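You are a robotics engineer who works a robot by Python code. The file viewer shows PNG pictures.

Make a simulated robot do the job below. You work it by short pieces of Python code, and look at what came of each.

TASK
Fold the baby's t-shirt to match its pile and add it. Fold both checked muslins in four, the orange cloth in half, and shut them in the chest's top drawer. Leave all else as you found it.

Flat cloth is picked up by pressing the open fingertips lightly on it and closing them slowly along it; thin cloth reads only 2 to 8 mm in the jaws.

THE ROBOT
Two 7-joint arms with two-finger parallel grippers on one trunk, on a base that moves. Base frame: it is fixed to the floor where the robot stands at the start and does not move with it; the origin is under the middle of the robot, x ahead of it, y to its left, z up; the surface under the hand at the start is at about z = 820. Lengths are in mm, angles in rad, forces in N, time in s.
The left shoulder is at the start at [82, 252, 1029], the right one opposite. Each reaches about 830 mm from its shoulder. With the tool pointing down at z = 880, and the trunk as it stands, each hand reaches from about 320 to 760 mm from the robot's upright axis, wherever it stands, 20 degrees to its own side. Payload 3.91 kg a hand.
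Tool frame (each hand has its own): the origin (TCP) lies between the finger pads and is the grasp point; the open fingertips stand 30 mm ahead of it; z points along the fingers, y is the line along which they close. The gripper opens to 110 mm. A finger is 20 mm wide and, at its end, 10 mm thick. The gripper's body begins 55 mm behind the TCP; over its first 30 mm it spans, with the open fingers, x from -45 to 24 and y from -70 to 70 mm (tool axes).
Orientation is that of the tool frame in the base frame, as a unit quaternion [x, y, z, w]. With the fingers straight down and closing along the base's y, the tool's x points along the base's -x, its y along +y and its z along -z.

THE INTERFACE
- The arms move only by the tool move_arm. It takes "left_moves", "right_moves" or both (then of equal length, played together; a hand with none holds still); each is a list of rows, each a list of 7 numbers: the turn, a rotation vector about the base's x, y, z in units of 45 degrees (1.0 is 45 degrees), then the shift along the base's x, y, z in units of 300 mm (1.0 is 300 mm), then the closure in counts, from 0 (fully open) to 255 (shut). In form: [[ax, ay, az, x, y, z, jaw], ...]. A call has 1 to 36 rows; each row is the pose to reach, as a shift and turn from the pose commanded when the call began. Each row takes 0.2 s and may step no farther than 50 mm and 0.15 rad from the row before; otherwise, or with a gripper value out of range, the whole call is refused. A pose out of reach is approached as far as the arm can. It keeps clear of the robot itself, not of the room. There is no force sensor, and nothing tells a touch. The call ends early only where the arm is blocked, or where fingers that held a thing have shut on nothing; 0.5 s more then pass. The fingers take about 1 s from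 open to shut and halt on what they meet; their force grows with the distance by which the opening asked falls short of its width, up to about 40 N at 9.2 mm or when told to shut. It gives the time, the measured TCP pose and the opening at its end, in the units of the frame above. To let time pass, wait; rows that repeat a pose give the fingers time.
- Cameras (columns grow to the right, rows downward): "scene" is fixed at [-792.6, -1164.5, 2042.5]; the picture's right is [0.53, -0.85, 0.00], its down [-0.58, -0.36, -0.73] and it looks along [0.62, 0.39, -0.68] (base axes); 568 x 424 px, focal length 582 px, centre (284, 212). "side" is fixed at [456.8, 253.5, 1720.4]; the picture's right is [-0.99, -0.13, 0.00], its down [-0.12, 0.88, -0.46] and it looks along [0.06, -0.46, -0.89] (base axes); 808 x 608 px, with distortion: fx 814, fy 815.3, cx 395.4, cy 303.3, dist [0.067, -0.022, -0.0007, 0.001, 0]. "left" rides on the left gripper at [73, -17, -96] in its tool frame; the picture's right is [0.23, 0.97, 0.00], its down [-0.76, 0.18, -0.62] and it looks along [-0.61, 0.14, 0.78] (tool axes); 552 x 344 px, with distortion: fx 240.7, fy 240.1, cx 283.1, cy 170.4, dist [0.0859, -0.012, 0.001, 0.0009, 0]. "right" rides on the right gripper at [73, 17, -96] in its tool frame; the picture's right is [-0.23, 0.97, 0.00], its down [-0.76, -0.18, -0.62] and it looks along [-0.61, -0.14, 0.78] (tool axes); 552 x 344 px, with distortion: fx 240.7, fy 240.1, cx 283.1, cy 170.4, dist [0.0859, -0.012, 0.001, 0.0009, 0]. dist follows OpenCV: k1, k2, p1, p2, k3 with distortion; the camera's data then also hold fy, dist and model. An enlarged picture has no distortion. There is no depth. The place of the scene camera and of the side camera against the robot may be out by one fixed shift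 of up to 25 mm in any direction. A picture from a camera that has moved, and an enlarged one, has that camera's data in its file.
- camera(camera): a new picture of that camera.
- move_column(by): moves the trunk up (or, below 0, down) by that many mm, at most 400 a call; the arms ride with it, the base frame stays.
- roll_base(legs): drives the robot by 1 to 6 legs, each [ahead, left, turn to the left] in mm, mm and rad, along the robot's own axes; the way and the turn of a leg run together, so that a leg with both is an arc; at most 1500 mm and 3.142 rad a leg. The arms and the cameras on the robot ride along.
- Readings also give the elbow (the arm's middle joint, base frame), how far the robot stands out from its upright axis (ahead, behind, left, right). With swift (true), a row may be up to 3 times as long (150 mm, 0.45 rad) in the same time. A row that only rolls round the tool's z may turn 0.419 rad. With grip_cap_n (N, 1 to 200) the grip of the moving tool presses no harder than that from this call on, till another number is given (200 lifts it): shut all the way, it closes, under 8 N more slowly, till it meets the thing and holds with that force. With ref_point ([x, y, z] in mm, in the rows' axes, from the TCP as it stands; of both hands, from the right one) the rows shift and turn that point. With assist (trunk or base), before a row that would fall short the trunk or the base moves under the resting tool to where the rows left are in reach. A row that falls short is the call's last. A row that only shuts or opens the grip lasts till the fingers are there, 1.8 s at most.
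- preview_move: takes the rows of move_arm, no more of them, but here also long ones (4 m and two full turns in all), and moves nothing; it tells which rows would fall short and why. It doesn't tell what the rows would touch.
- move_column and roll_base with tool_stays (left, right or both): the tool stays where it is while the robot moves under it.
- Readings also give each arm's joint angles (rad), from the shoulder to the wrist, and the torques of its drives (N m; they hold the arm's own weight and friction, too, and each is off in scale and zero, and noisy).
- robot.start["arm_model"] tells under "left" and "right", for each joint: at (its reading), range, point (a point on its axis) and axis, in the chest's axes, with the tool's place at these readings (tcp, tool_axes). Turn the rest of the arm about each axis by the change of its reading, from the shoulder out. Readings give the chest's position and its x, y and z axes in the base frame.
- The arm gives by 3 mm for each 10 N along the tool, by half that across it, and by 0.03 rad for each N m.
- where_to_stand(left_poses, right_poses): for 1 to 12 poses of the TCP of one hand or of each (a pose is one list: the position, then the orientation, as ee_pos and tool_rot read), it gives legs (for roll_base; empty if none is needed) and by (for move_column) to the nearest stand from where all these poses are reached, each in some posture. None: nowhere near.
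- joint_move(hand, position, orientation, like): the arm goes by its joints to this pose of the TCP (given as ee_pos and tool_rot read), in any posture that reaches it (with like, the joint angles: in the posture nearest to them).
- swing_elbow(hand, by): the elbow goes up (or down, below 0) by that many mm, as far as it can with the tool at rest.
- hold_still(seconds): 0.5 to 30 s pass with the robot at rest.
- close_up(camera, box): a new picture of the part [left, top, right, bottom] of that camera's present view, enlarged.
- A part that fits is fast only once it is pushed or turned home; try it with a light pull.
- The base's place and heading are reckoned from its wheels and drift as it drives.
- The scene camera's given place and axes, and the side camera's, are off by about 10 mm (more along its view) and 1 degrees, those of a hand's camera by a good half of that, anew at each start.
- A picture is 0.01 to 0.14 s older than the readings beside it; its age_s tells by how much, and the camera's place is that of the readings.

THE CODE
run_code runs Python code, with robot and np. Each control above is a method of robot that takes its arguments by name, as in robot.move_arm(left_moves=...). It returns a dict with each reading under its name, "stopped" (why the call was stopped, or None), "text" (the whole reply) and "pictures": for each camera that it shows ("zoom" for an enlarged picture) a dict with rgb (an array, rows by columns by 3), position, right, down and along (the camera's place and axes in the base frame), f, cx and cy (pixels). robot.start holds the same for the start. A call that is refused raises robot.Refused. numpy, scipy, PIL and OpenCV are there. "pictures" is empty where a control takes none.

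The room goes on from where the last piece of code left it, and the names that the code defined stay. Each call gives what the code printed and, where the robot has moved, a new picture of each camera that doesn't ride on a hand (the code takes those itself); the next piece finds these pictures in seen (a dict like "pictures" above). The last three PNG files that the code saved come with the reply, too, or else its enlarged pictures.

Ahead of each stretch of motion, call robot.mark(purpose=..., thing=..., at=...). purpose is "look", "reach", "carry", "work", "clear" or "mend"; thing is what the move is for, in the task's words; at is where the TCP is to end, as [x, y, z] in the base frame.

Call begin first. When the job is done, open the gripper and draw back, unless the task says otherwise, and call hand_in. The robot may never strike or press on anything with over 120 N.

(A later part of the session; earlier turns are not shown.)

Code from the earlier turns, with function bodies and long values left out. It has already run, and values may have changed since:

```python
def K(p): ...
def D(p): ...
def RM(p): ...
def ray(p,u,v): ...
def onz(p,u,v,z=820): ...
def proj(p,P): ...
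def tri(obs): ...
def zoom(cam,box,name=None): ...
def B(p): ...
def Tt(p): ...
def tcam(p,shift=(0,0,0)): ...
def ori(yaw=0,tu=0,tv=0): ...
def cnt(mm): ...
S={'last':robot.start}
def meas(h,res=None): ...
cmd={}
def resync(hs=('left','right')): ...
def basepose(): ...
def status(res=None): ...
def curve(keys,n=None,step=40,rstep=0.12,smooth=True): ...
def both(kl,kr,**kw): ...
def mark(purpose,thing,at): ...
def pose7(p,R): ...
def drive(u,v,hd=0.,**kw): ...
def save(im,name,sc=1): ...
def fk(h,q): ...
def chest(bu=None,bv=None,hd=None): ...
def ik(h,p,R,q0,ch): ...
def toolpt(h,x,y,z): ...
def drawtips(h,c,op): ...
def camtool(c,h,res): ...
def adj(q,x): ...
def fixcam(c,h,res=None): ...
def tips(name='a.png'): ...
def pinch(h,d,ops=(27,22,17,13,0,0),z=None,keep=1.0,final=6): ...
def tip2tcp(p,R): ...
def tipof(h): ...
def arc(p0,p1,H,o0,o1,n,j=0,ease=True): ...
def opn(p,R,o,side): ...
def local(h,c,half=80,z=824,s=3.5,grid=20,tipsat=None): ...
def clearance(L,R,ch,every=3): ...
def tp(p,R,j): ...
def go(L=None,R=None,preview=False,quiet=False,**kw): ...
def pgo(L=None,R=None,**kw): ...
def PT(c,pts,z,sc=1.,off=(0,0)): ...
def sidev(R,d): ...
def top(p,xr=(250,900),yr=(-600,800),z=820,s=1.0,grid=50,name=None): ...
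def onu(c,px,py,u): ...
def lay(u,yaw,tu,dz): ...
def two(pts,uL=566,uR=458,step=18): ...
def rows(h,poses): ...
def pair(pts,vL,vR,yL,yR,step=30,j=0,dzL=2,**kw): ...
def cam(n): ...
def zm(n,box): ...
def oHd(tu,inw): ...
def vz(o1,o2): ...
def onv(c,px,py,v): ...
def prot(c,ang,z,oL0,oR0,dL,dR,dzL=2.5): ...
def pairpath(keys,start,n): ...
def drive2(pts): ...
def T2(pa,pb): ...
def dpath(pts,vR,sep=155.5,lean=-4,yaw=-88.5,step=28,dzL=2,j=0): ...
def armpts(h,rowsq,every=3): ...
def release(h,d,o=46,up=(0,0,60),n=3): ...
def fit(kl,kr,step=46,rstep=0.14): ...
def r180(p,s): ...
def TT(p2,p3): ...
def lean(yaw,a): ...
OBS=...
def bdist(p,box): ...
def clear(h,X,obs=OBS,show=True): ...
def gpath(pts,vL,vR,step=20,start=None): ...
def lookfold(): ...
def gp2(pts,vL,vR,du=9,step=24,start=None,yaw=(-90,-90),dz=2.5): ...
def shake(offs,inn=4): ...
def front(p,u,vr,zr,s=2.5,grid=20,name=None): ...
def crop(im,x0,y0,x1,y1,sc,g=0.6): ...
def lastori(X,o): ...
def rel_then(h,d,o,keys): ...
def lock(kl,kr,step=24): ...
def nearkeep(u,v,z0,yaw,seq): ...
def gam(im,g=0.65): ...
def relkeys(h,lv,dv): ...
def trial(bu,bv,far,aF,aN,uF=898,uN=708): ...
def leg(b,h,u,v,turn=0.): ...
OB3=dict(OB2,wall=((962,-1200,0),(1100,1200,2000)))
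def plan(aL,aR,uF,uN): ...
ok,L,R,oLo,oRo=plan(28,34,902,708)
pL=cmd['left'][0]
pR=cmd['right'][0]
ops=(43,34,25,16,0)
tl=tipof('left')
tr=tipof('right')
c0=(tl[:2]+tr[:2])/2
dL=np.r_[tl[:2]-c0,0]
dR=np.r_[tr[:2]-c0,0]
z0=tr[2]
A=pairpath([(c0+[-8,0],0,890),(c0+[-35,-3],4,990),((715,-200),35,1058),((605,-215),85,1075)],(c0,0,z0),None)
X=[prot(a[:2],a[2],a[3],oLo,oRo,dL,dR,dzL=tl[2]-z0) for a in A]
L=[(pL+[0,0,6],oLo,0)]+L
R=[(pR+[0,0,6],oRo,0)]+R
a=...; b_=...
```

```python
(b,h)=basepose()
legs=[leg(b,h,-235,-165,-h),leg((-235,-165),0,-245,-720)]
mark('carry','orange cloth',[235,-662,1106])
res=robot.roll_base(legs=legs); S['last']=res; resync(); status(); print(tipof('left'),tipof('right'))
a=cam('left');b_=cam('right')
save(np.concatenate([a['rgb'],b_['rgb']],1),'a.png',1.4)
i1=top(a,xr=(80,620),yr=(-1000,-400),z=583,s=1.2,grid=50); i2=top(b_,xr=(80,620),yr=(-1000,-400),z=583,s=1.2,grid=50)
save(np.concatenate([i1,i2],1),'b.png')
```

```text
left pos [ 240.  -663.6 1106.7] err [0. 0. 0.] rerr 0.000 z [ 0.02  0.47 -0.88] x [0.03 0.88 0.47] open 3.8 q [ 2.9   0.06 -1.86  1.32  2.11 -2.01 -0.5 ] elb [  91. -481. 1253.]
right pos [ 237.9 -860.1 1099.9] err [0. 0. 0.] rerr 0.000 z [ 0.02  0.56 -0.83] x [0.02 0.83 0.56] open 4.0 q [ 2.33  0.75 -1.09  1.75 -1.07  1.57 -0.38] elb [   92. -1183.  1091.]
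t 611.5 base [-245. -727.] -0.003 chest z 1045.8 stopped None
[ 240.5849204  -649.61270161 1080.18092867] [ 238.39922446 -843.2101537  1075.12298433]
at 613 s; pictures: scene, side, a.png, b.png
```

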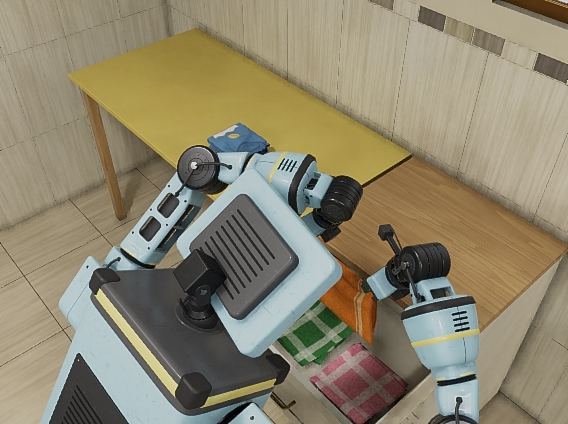

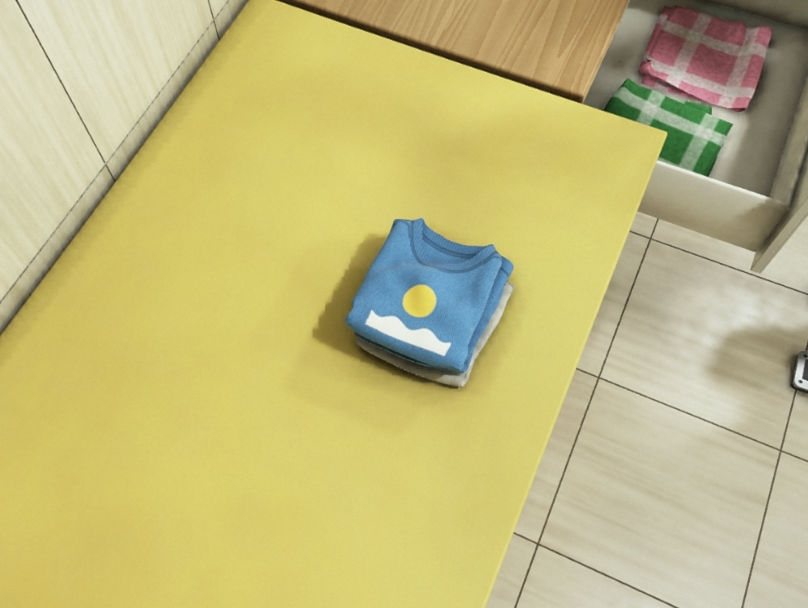

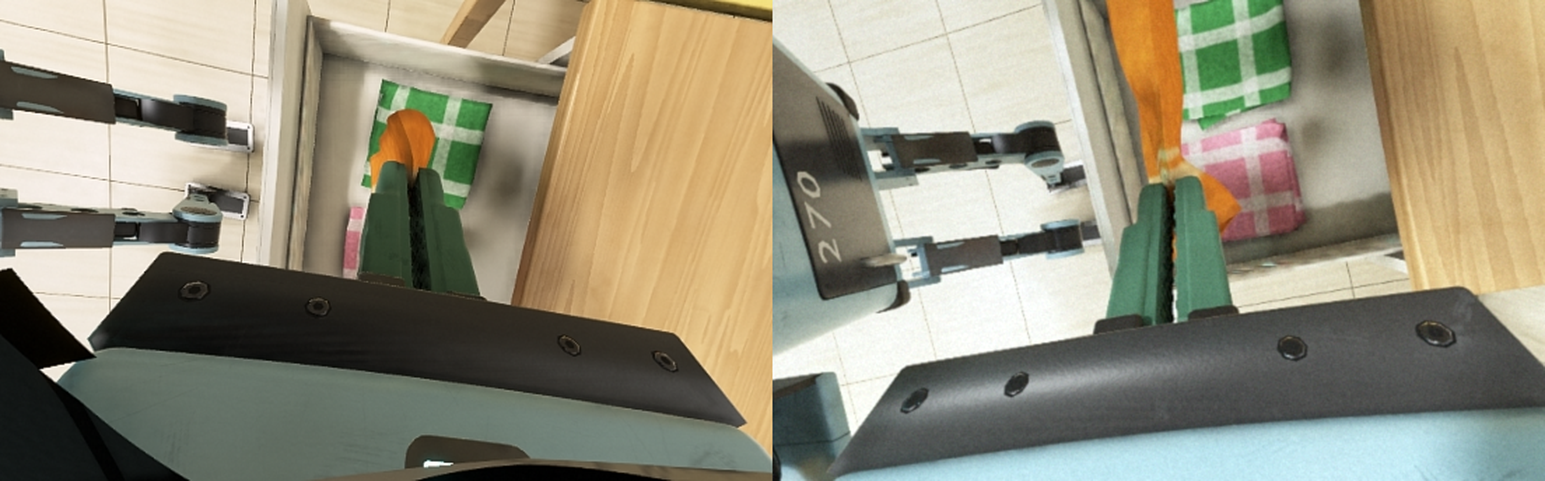

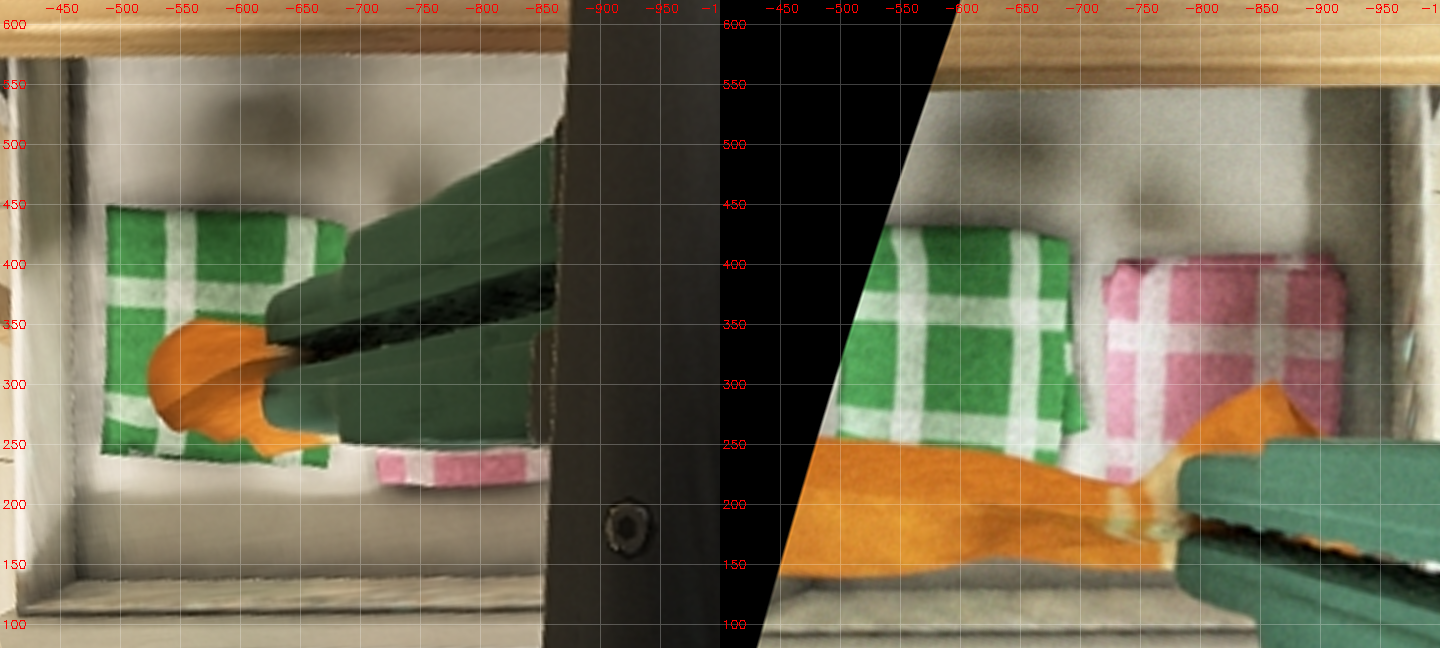

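```python
z=zm('scene',[310,240,410,360]); front(z,232,(-920,-580),(860,1120),name='a.png'); save(z,'b.png',1.8)
OB4={k:(np.array(v[0])+[0,4,0],np.array(v[1])+[0,4,0]) for k,v in OBS.items()}
def opath(pts,start=None,step=20,vL=-609,vR=-803):
    s=start or cmd
    kl=[s['left']]+[tp([u+2,vL,z+4],ori(-90,tu,lL),0) for u,z,tu,lL,lR in pts]
    kr=[s['right']]+[tp([u,vR,z],ori(-90,tu,lR),0) for u,z,tu,lL,lR in pts]
    return lock(kl,kr,step=step)
P1=[(242,900,-4,25,30),(248,765,-10,23,28)]
P2=[(252,740,-10,23,28),(296,720,-7,23,28),(335,688,0,23,28),(371,643,8,23,28),(402,604,14,23,28)]
L1,R1=opath(P1,step=36); L2,R2=opath(P2,start={'left':L1[-1],'right':R1[-1]})
clear('left',L1+L2,OB4); clear('right',R1+R2,OB4); go(L1+L2,R1+R2,preview=True)
```

```text
left [((17, 18), ('body', 'chesttop')), ((31, 20), ('j6', 'chesttop')), ((39, 19), ('j7', 'chesttop'))]
right [((22, 18), ('body', 'chesttop')), ((32, 20), ('j6', 'chesttop')), ((40, 20), ('j7', 'rwall')), ((41, 20), ('j6', 'rwall')), ((42, 20), ('fat', 'rwall')), ((44, 19), ('j7', 'chesttop'))]
every row is in reach
at 615 s; pictures: scene, side, a.png, b.png
```

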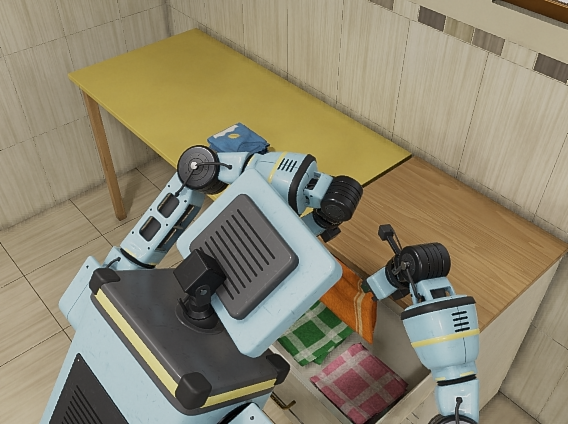

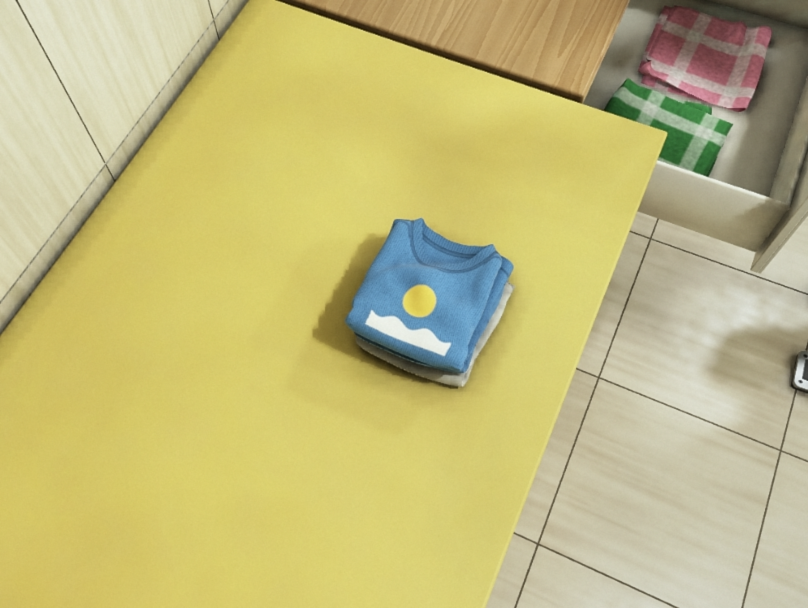

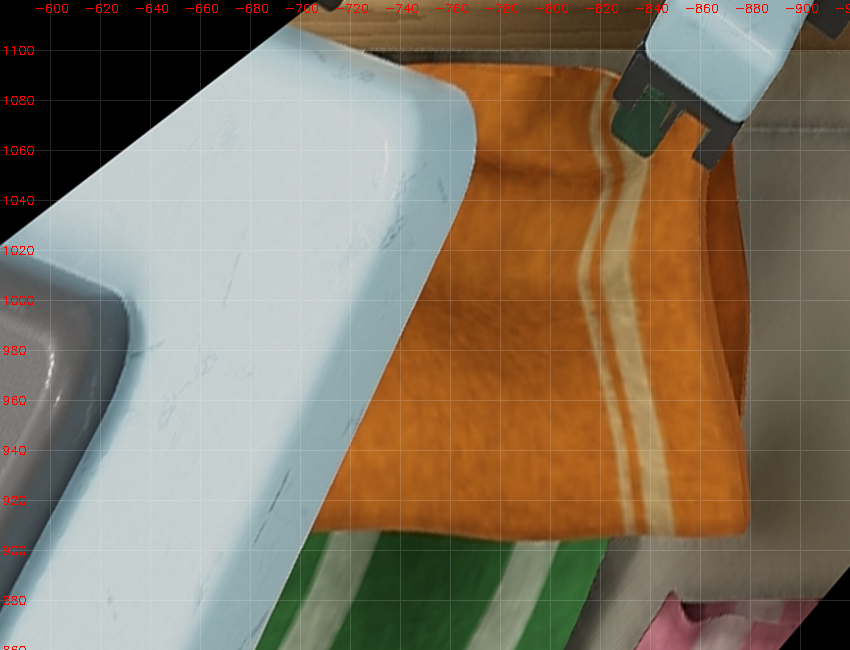

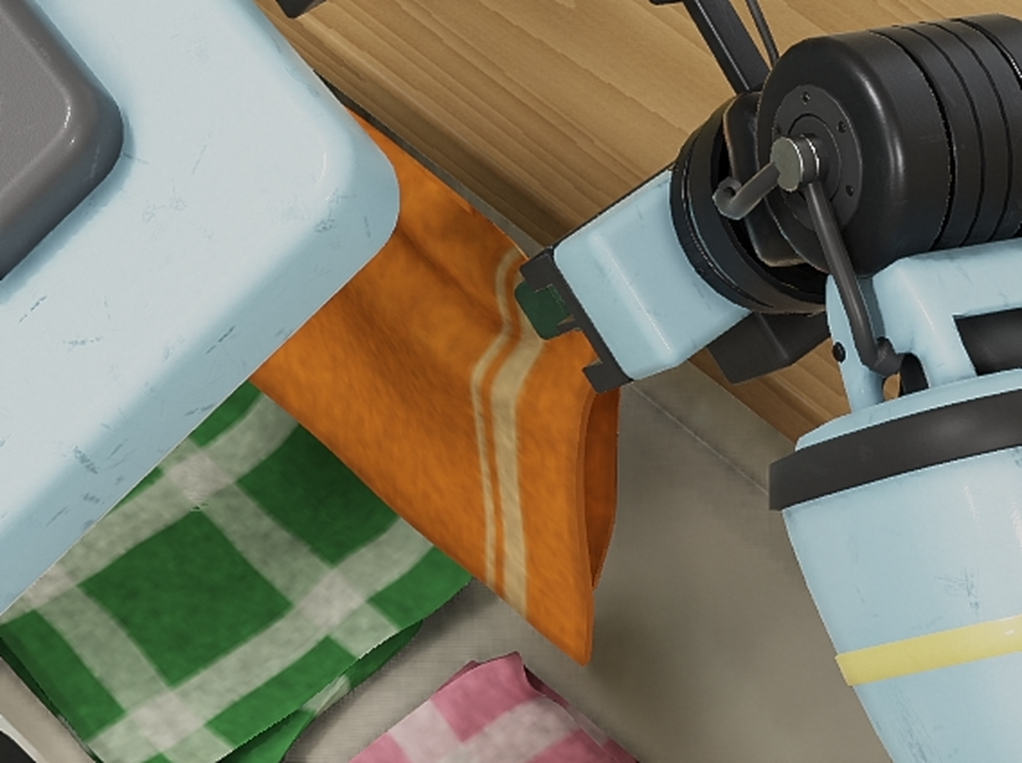

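```python
P1=[(240,900,-4,25,30),(244,775,-8,23,28)]
P2=[(248,750,-8,23,28),(292,729,-4,23,28),(332,695,3,23,28),(369,647,11,23,28),(401,605,16,23,28)]
L1,R1=opath(P1,step=36); L2,R2=opath(P2,start={'left':L1[-1],'right':R1[-1]})
bl=clear('left',L1+L2,OB4); br=clear('right',R1+R2,OB4)
if min([v[0] for v in list(bl.values())+list(br.values())]+[99])>15 and go(L1+L2,R1+R2,preview=True):
    mark('carry','orange cloth',L2[-1][0])
    go(L1+L2,R1+R2)
    a=cam('left');b_=cam('right')
    save(np.concatenate([a['rgb'],b_['rgb']],1),'a.png',1.4)
    save(zm('scene',[255,285,425,412]),'b.png',2)
    save(zm('side',[560,0,808,250]),'c.png',1.3)
```

```text
left [((23, 19), ('body', 'chesttop')), ((39, 20), ('j6', 'chesttop'))]
right [((28, 18), ('body', 'chesttop')), ((40, 20), ('j6', 'chesttop')), ((40, 20), ('j7', 'rwall')), ((41, 20), ('fat', 'rwall')), ((41, 20), ('j6', 'rwall'))]
every row is in reach
left pos [ 394.4 -620.4  635.9] err [-0.5  0.2  0.4] rerr 0.009 z [ 0.26  0.39 -0.89] x [-0.05  0.92  0.39] open 3.8 q [ 2.   -0.02 -2.17  0.93  1.33 -1.21 -0.42] elb [ 164. -502.  965.]
right pos [ 392.1 -816.   630.4] err [-0.9  0.9  0. ] rerr 0.010 z [ 0.26  0.46 -0.85] x [-0.07  0.88  0.46] open 4.0 q [ 1.64  0.43 -1.44  1.18 -1.76  0.78 -0.93] elb [  111. -1087.   882.]
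t 619.5 base [-245. -727.] -0.003 chest z 1046.2 stopped None
at 620 s; pictures: scene, side, a.png, b.png, c.png
```

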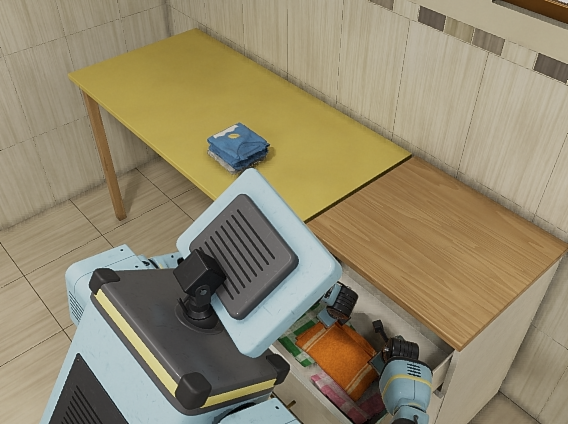

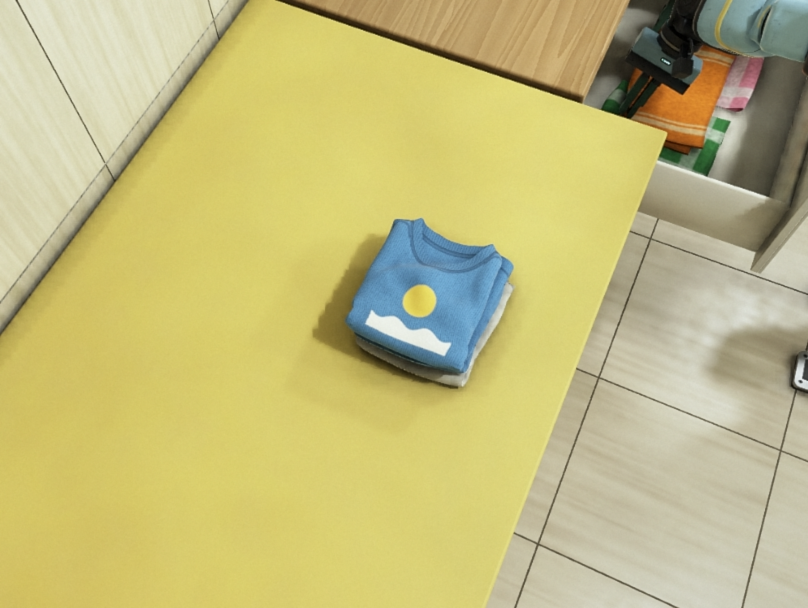

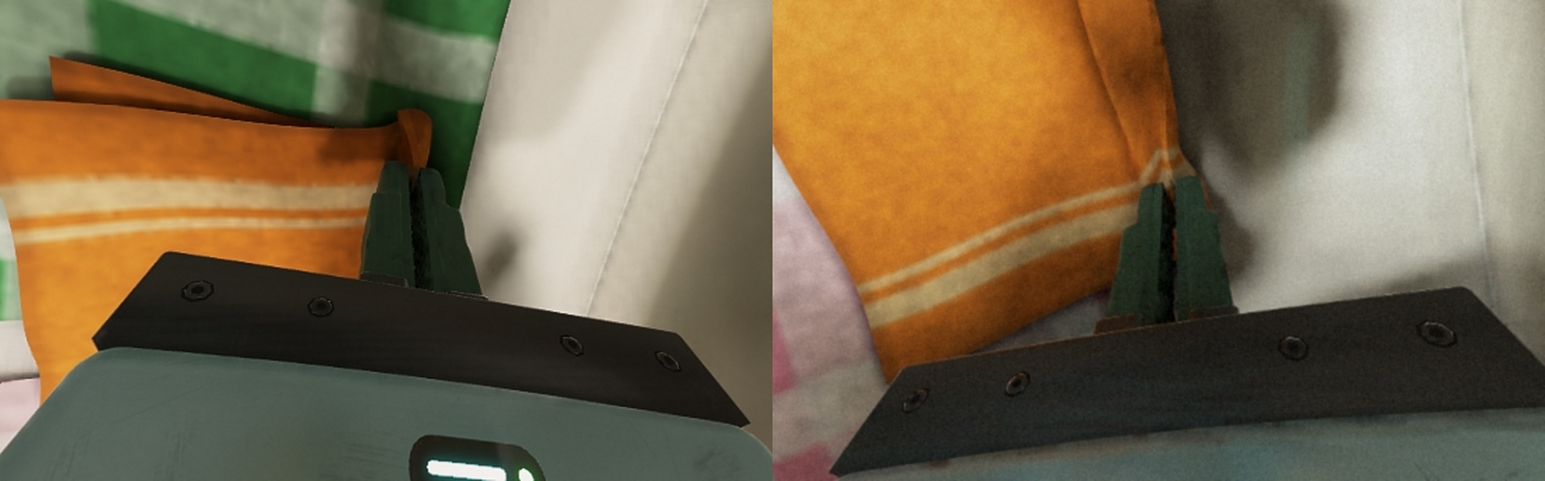

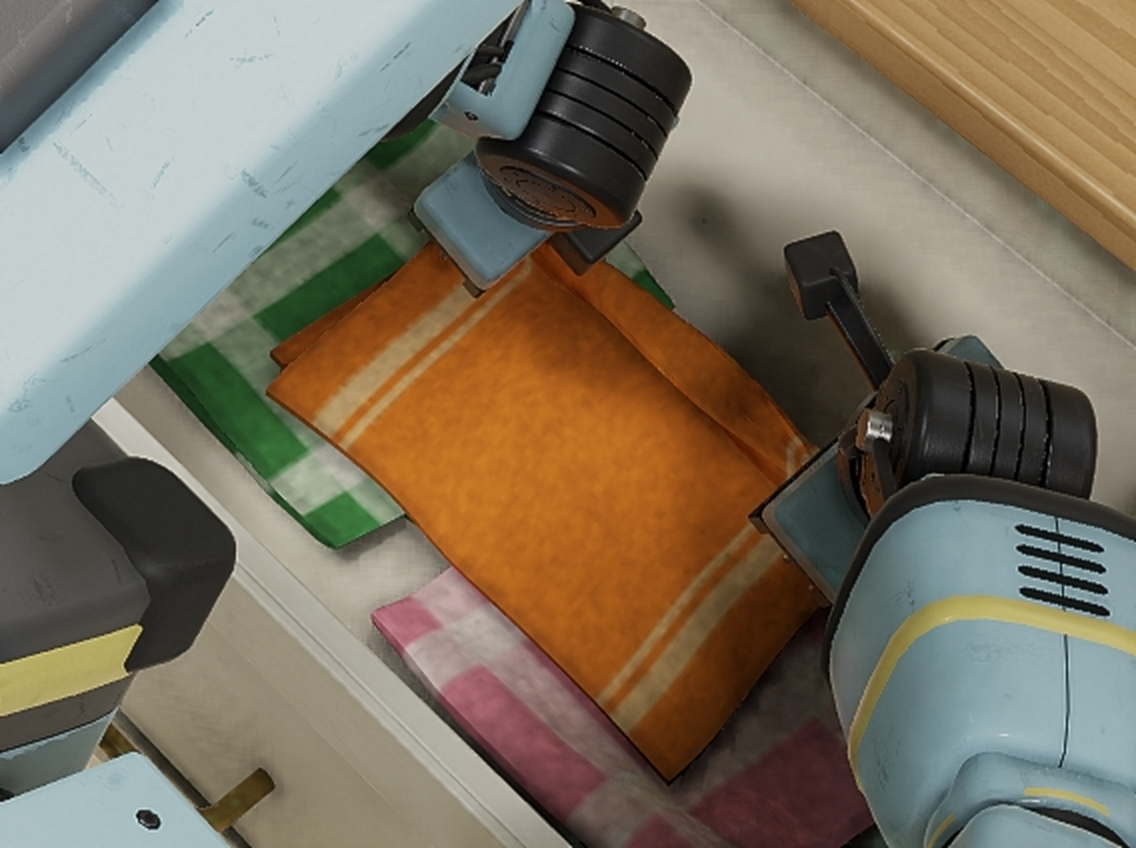

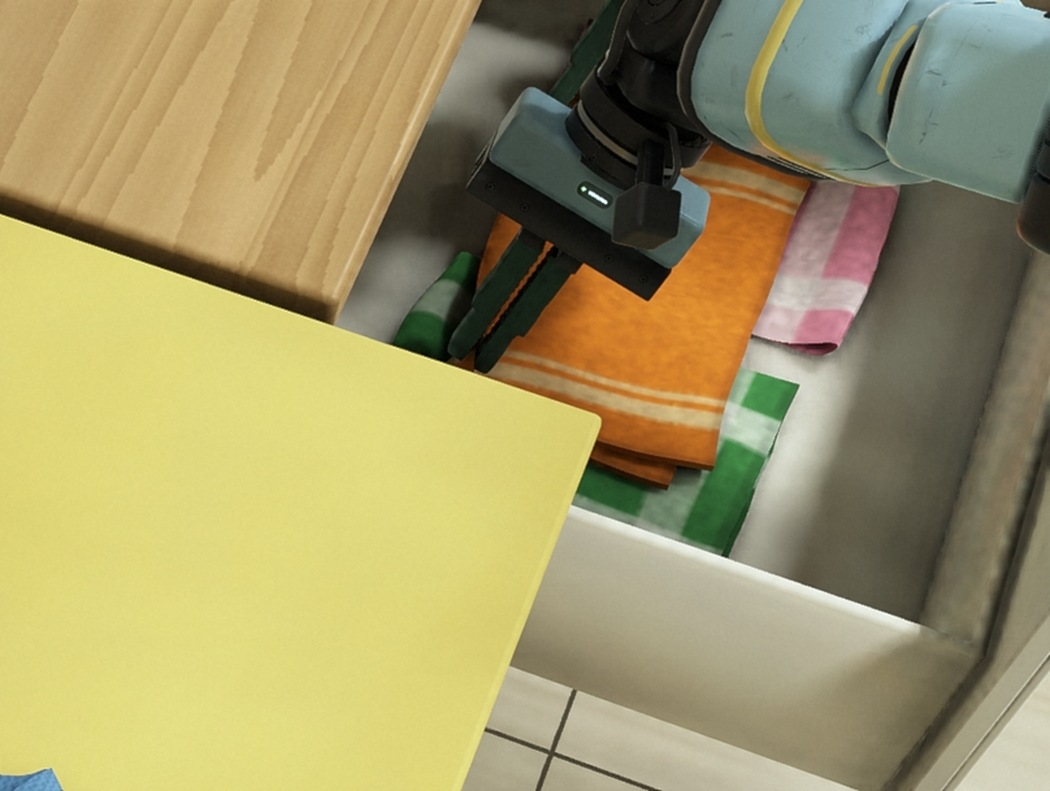

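```python
def relkeys2(h,lv):
    t=tipof(h); out=[]
    for o,tu,dz,du in [(18,18,0,0),(32,20,1,0),(46,22,3,0),(46,22,8,-3)]:
        Rr=ori(-90,tu,lv); out.append(tp(t+[du,0,dz]+Rr.apply([0,1,0])*(o-4)/2,Rr,o))
    return out
L=relkeys2('left',23); R=relkeys2('right',28)
kl=[L[-1],tp([388,-608,662],ori(-90,22,21),46),tp([320,-590,750],ori(-90,10,12),46),tp([265,-555,860],ori(-90,0,3),46),tp([240,-520,930],ori(-90,0,0),46)]
kr=[R[-1],tp([387,-804,660],ori(-90,22,26),46),tp([315,-815,748],ori(-90,10,16),40),tp([235,-825,835],ori(-90,0,6),30),tp([180,-830,865],ori(-90,-5,0),20)]
l2,r2=lock(kl,kr,step=42); L+=l2; R+=r2
bl=clear('left',L,OB4); br=clear('right',R,OB4)
if min([v[0] for v in list(bl.values())+list(br.values())]+[99])>12 and go(L,R,preview=True):
    mark('clear','orange cloth',L[-1][0])
    go(L,R)
    a=cam('left');b_=cam('right')
    save(np.concatenate([a['rgb'],b_['rgb']],1),'a.png',1.4)
    save(zm('scene',[255,285,425,412]),'b.png',2)
    save(zm('side',[560,0,808,250]),'c.png',1.3)
```

```text
left [((16, 3), ('body', 'chesttop')), ((39, 0), ('j6', 'chesttop')), ((40, 2), ('j7', 'chesttop'))]
right [((23, 3), ('body', 'chesttop')), ((40, 0), ('fat', 'rwall')), ((40, 0), ('j7', 'rwall')), ((41, 0), ('j6', 'chesttop')), ((41, 0), ('j6', 'rwall'))]
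every row is in reach
left pos [ 239.5 -518.9  960.7] err [-0.5  1.1  0.7] rerr 0.005 z [-0. -0. -1.] x [ 0.  1. -0.] open 46.5 q [ 2.63  0.78 -1.8   1.91  1.91 -1.56 -0.48] elb [  73. -258. 1144.]
right pos [ 182.9 -829.9  894.9] err [0.3 0.1 0. ] rerr 0.003 z [-0.09 -0.   -1.  ] x [ 0.  1. -0.] open 20.0 q [ 2.17  0.56 -1.42  2.01 -1.41  1.72 -0.1 ] elb [  133. -1128.  1041.]
t 622.6 base [-245. -727.] -0.003 chest z 1046.3 stopped None
at 623 s; pictures: scene, side, a.png, b.png, c.png
```

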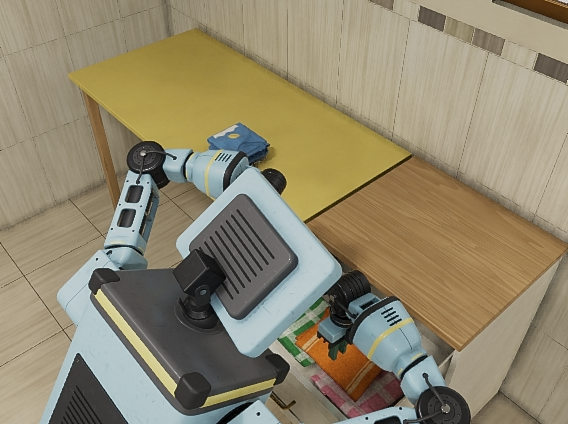

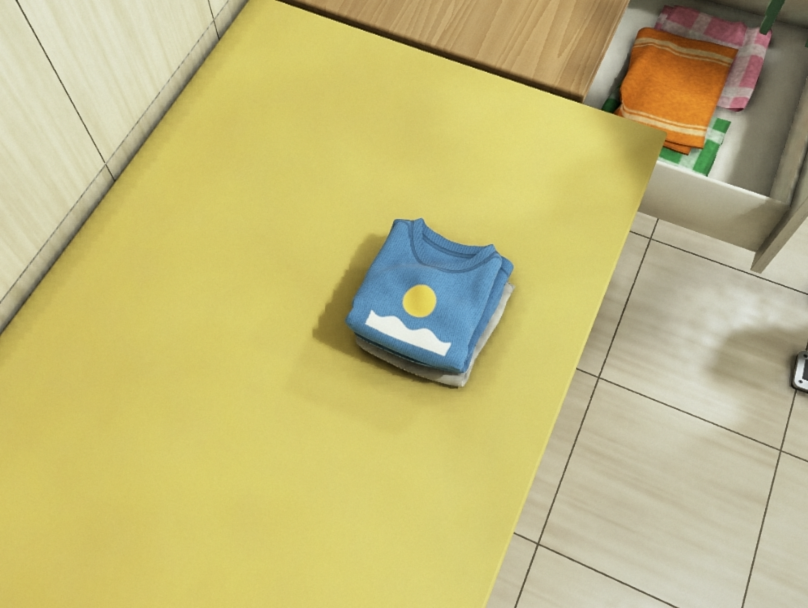

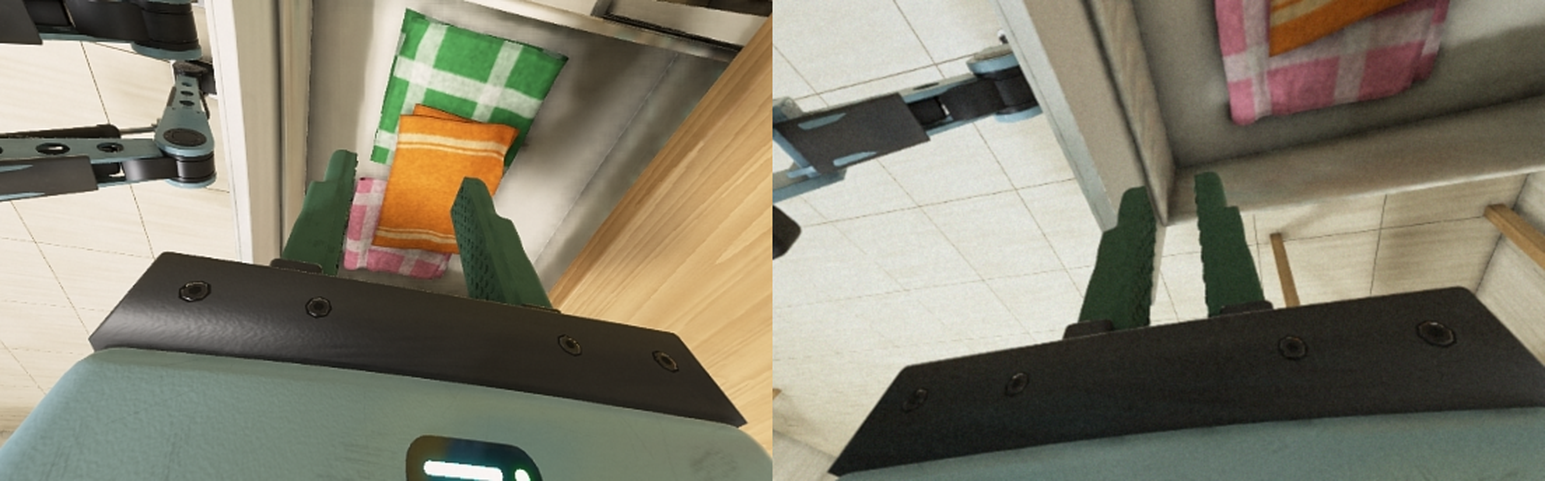

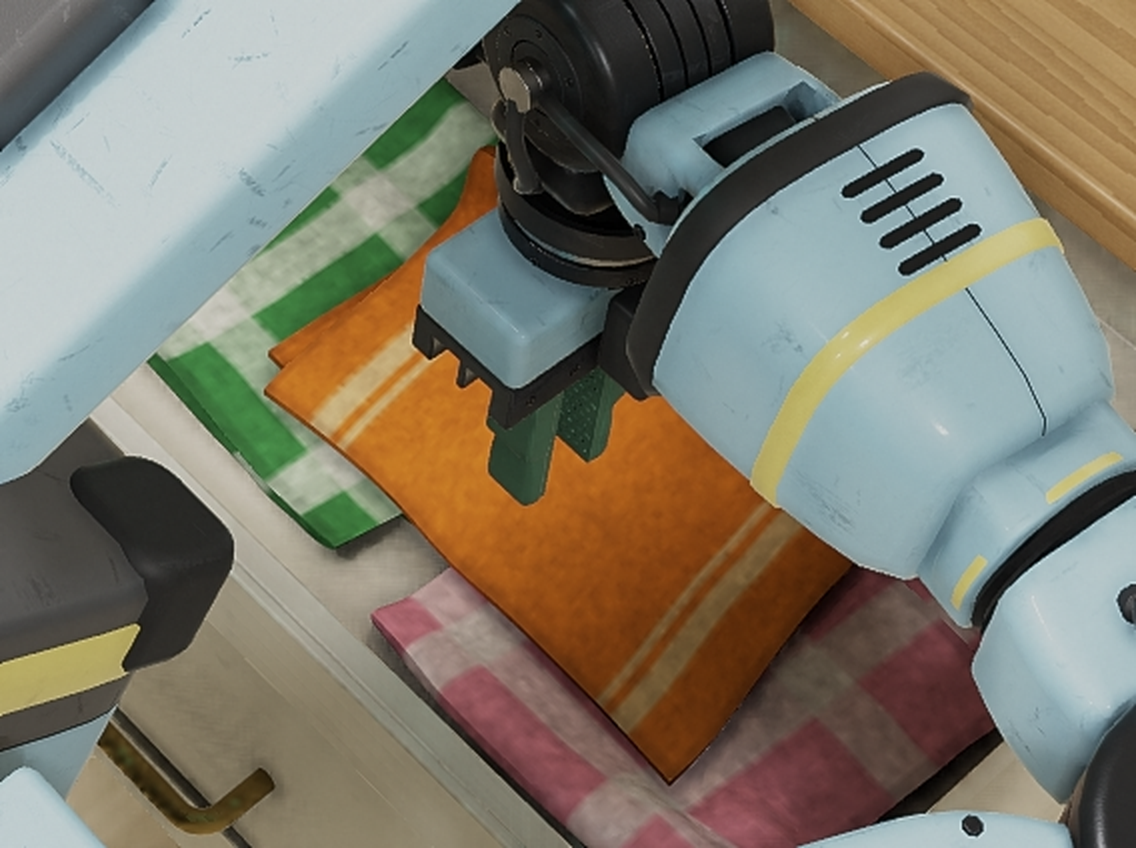

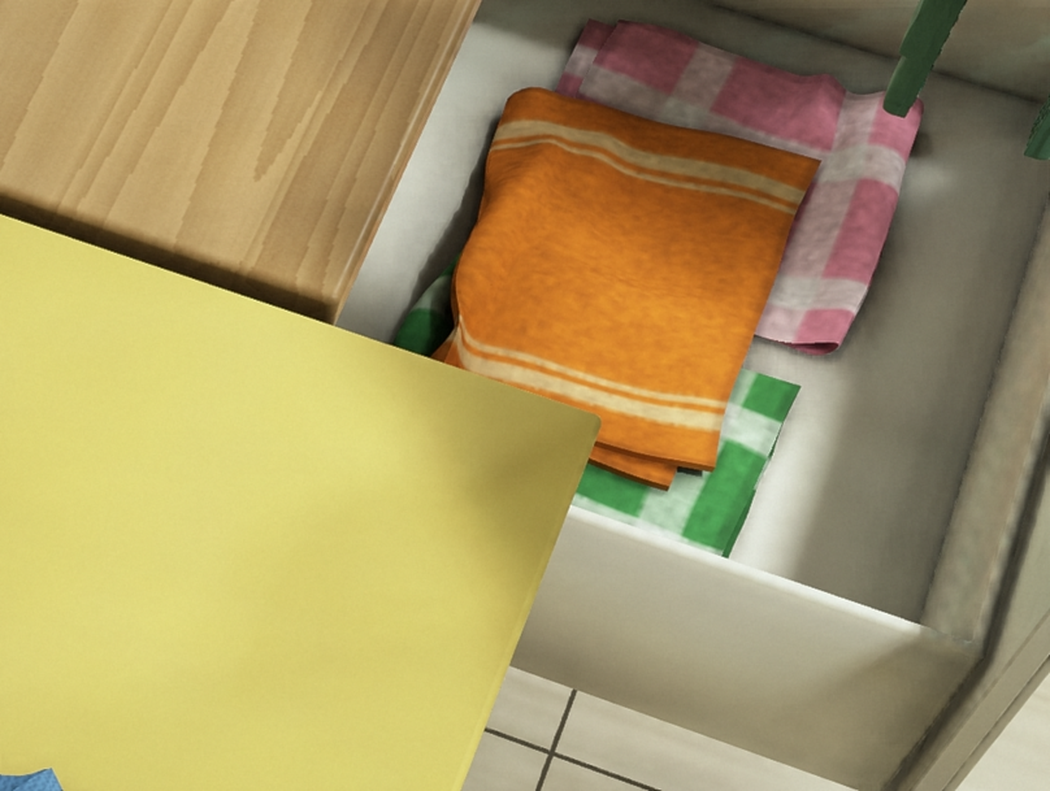

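```python
zl=zm('left',[235,0,420,205]); save(zl,'a.png',2.4)
top(zm('side',[590,0,790,190]),xr=(180,470),yr=(-950,-480),z=592,s=2.4,grid=20,name='b.png')
save(zm('side',[605,15,700,125]),'c.png',1.4)
```

```text
at 623 s; pictures: a.png, b.png, c.png
```

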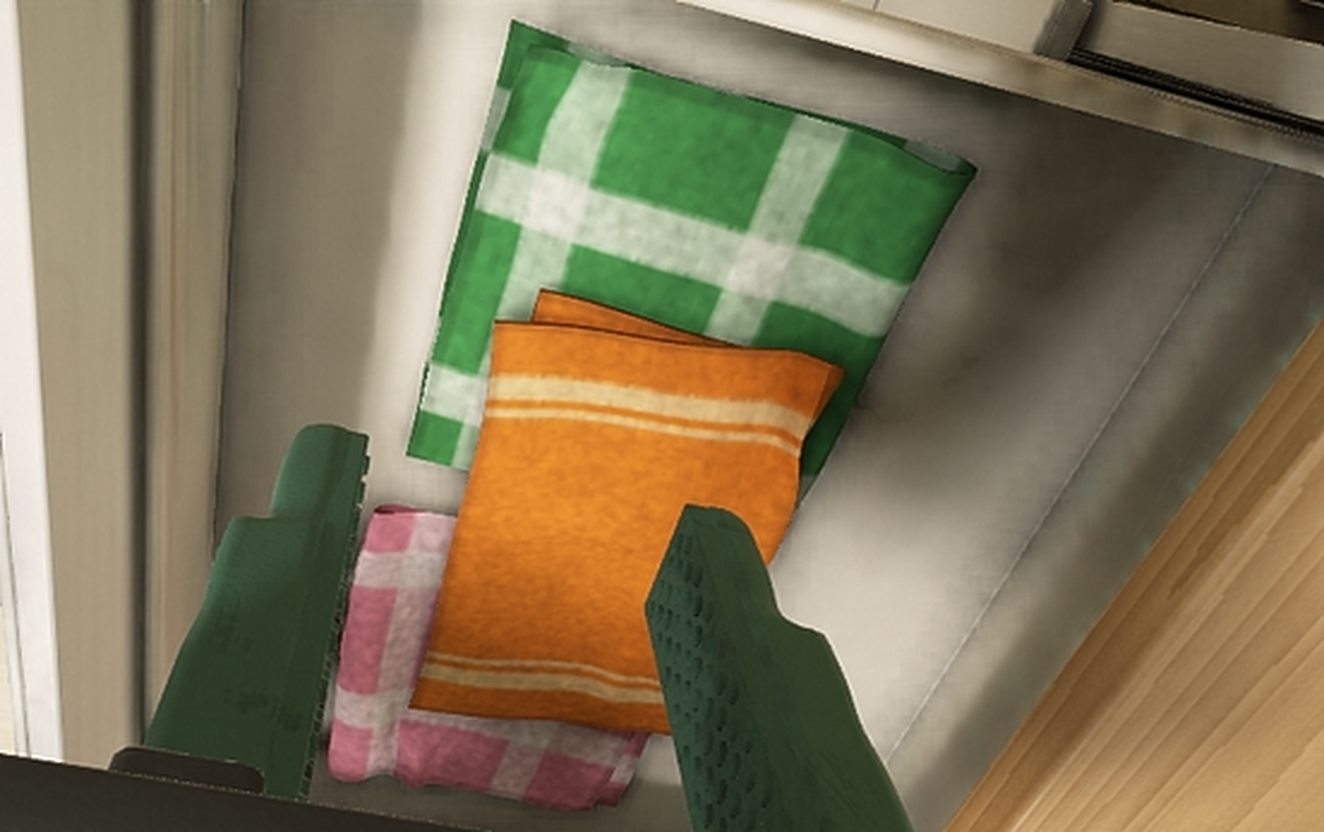

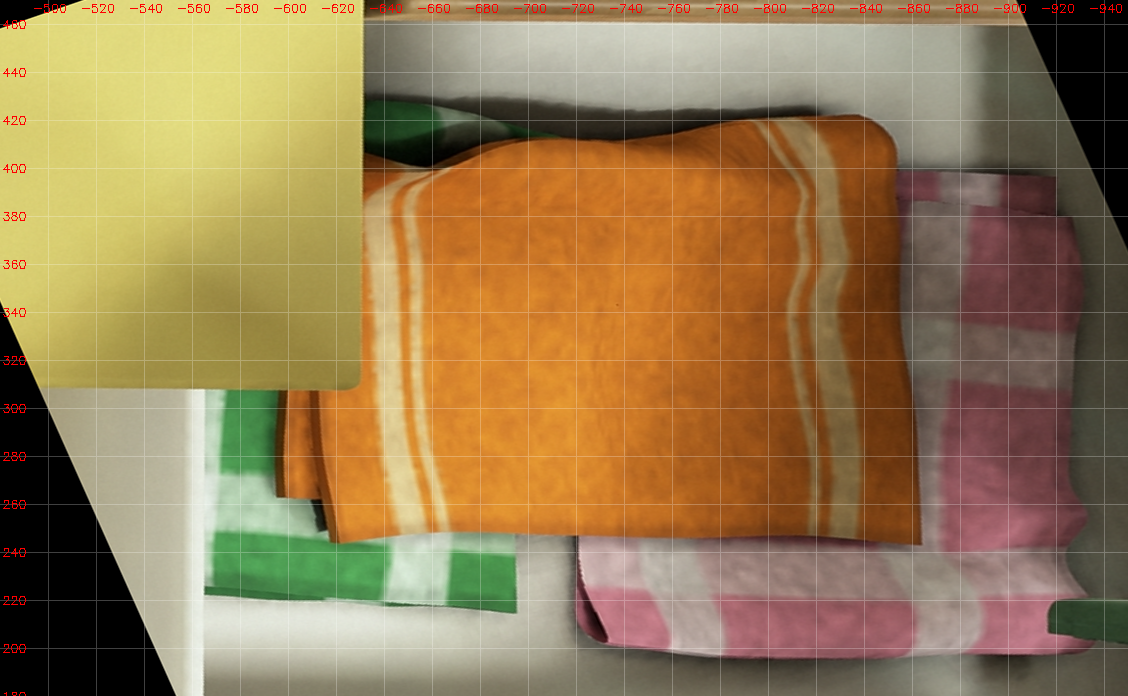

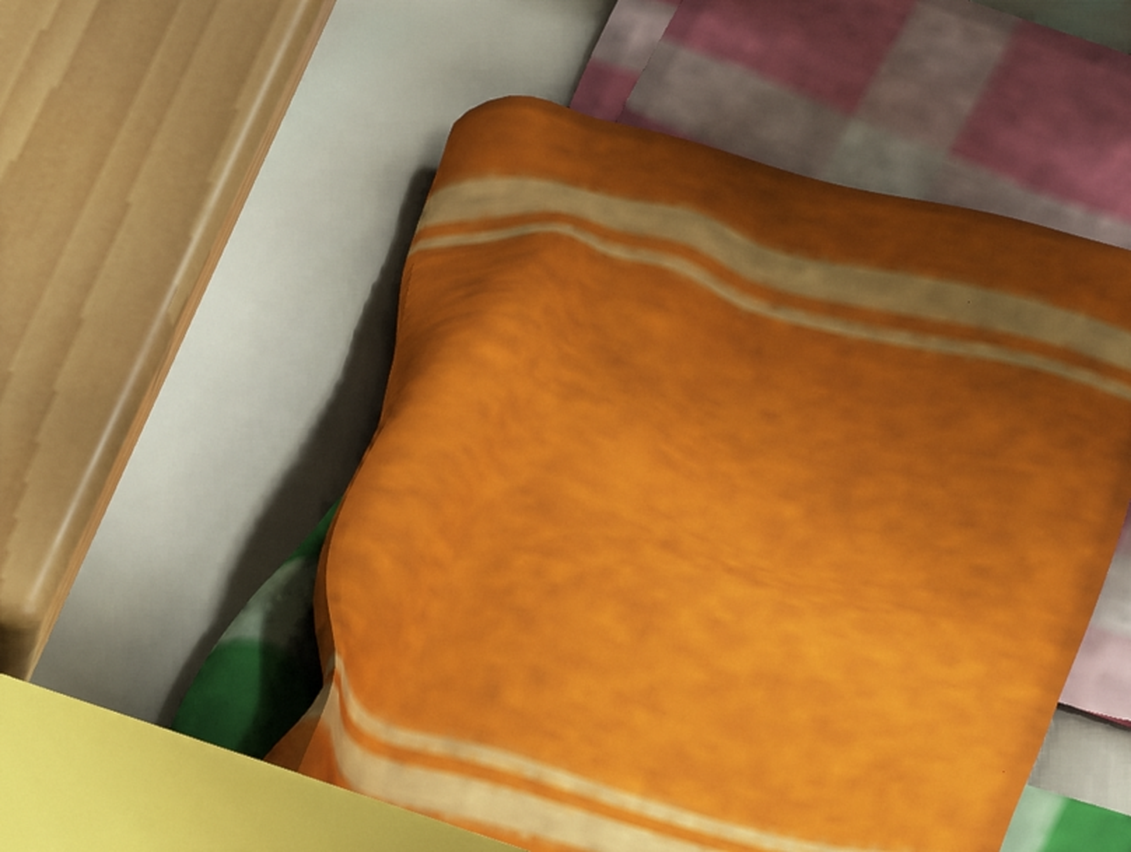

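```python
a=cam('left');b_=cam('right')
i2=top(b_,xr=(40,200),yr=(-1020,-740),z=790,s=2.6,grid=20); i1=top(a,xr=(40,200),yr=(-720,-440),z=790,s=2.6,grid=20)
i3=top(a,xr=(380,540),yr=(-800,-520),z=822,s=2.6,grid=20); i4=top(zm('side',[560,0,808,290]),xr=(380,540),yr=(-720,-440),z=822,s=2.6,grid=20)
save(np.concatenate([np.concatenate([i1,i2],1),np.concatenate([i3,i4],1)],0),'a.png')
V=-800
kr=[cmd['right'],tp([100,-818,845],ori(-90,-8,0),6),tp([64,V-4,805],ori(-90,-6,0),0),tp([66,V,762],ori(-90,2,0),0),tp([150,V,762],ori(-90,16,0),0),tp([280,V,762],ori(-90,40,0),0),tp([400,V,762],ori(-90,55,0),0),tp([450,V,762],ori(-90,55,0),0)]
_,R=fit(None,kr,step=34); print(len(R)); go(None,R,preview=True)
```

```text
16
every row is in reach
at 623 s; pictures: scene, side, a.png
```

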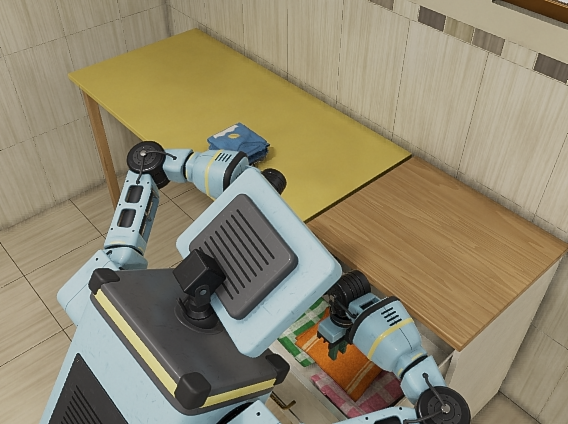

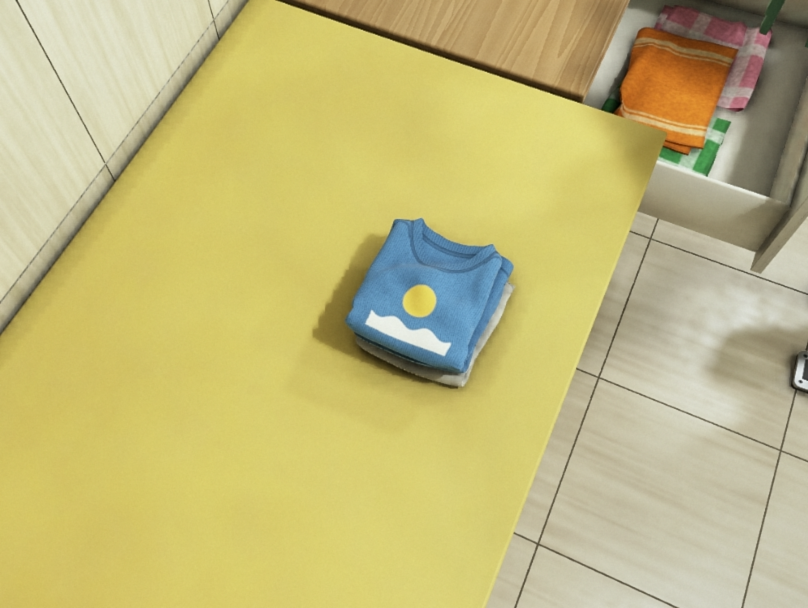

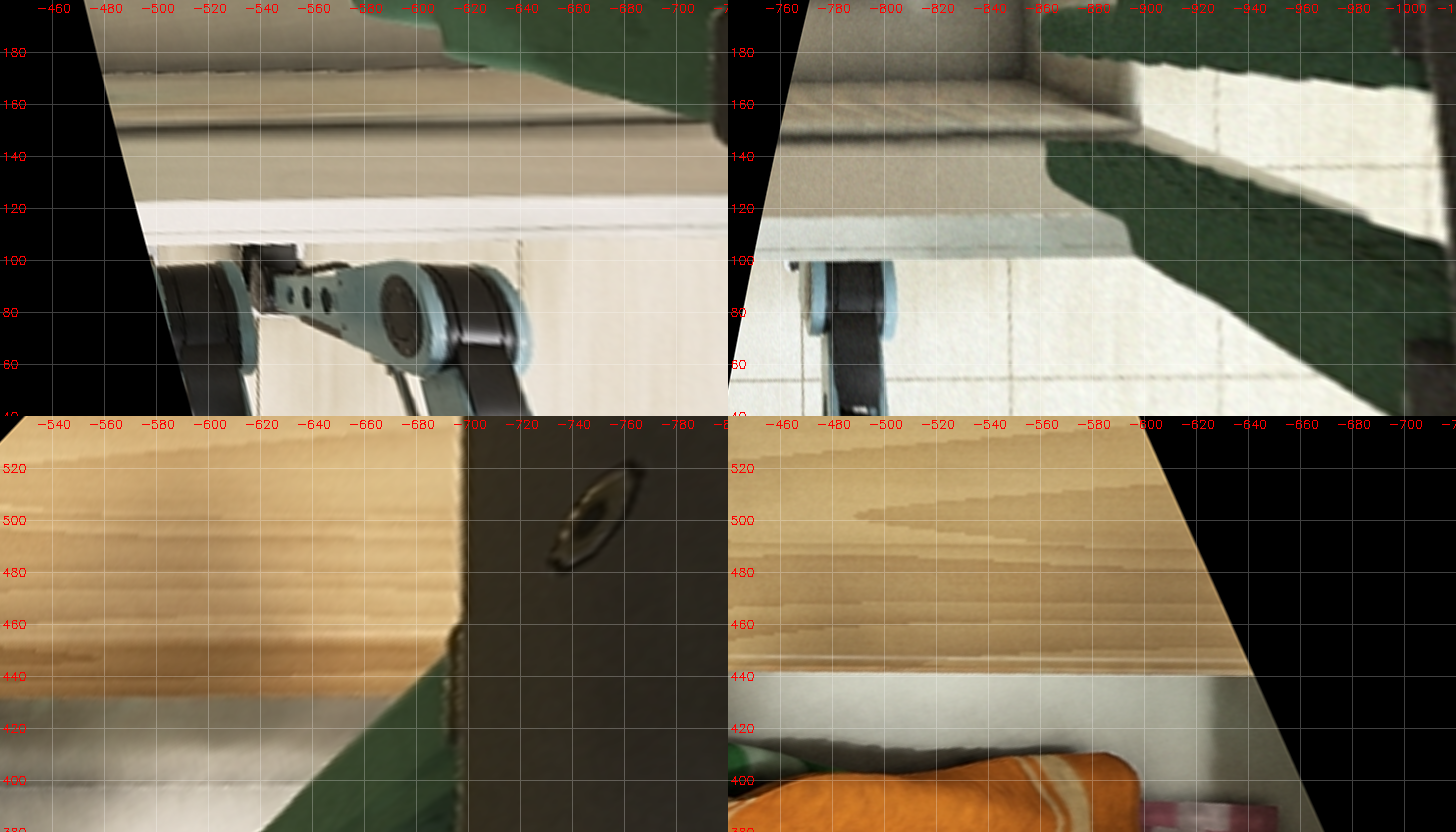

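```python
V=-790
k1=[cmd['right'],tp([105,-815,848],ori(-90,-8,0),6),tp([68,V-5,812],ori(-90,-5,0),0),tp([70,V,768],ori(-90,4,0),0),tp([84,V,757],ori(-90,10,0),0)]
_,R1=fit(None,k1,step=30)
k2=[R1[-1],tp([160,V,754],ori(-90,24,0),0),tp([280,V,752],ori(-90,46,0),0),tp([390,V,752],ori(-90,62,0),0)]
_,R2=fit(None,k2,step=24)
R2=[tp([92,V,756.5],ori(-90,11.5,0),0)]+R2+[tp([u,V,752],ori(-90,62,0),0) for u in(408,422,432,438)]
print(len(R1),len(R2))
OB5={k:v for k,v in OB4.items() if k in('chesttop','table','chestL','chestR')}
clear('right',R1,{k:v for k,v in OB4.items() if k in('panel','fwall','rwall')}); clear('right',R1+R2+[tp([458,V,752],ori(-90,62,0),0)],OB5)
if go(None,R1+R2+[tp([460,V,752],ori(-90,62,0),0)],preview=True):
    mark('reach',"chest's top drawer",R1[-1][0]); go(None,R1)
    mark('work',"chest's top drawer",R2[-1][0]); go(None,R2)
    print(S['last']['right_joint torques'])
    b_=cam('right'); save(b_,'a.png',2)
    save(zm('scene',[290,230,480,424]),'b.png',1.8)
```

```text
7 17
right []
right [((40, 24), ('body', 'chesttop'))]
every row is in reach
left pos [ 239.6 -519.   960. ] err [-0.4  1.   0. ] rerr 0.003 z [-0. -0. -1.] x [ 0.  1. -0.] open 46.5 q [ 2.62  0.78 -1.81  1.91  1.91 -1.56 -0.48] elb [  73. -259. 1144.]
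right pos [  79.1 -789.8  786.6] err [0.3 0.2 0.1] rerr 0.005 z [ 0.17 -0.   -0.99] x [ 0.  1. -0.] open 0.0 q [ 2.03  0.4  -1.7   2.41 -1.94  1.62  0.44] elb [  151. -1079.   989.]
t 625.0 base [-245. -727.] -0.003 chest z 1046.6 stopped None
left pos [ 239.5 -518.8  960. ] err [-0.5  1.2  0. ] rerr 0.003 z [-0. -0. -1.] x [ 0.  1. -0.] open 46.5 q [ 2.63  0.78 -1.8   1.91  1.92 -1.56 -0.48] elb [  73. -259. 1143.]
right pos [ 410.8 -789.4  765.8] err [-0.7  0.6 -0.3] rerr 0.009 z [ 0.88 -0.   -0.48] x [-0.    1.   -0.01] open 0.0 q [ 2.18  0.26 -2.15  1.64 -2.82  1.16  0.45] elb [  165. -1037.  1023.]
t 628.8 base [-245. -727.] -0.003 chest z 1044.8 stopped None
[20.01, 1.1, 9.91, -1.86, -1.07, 1.43, 0.18]
at 629 s; pictures: scene, side, a.png, b.png
```

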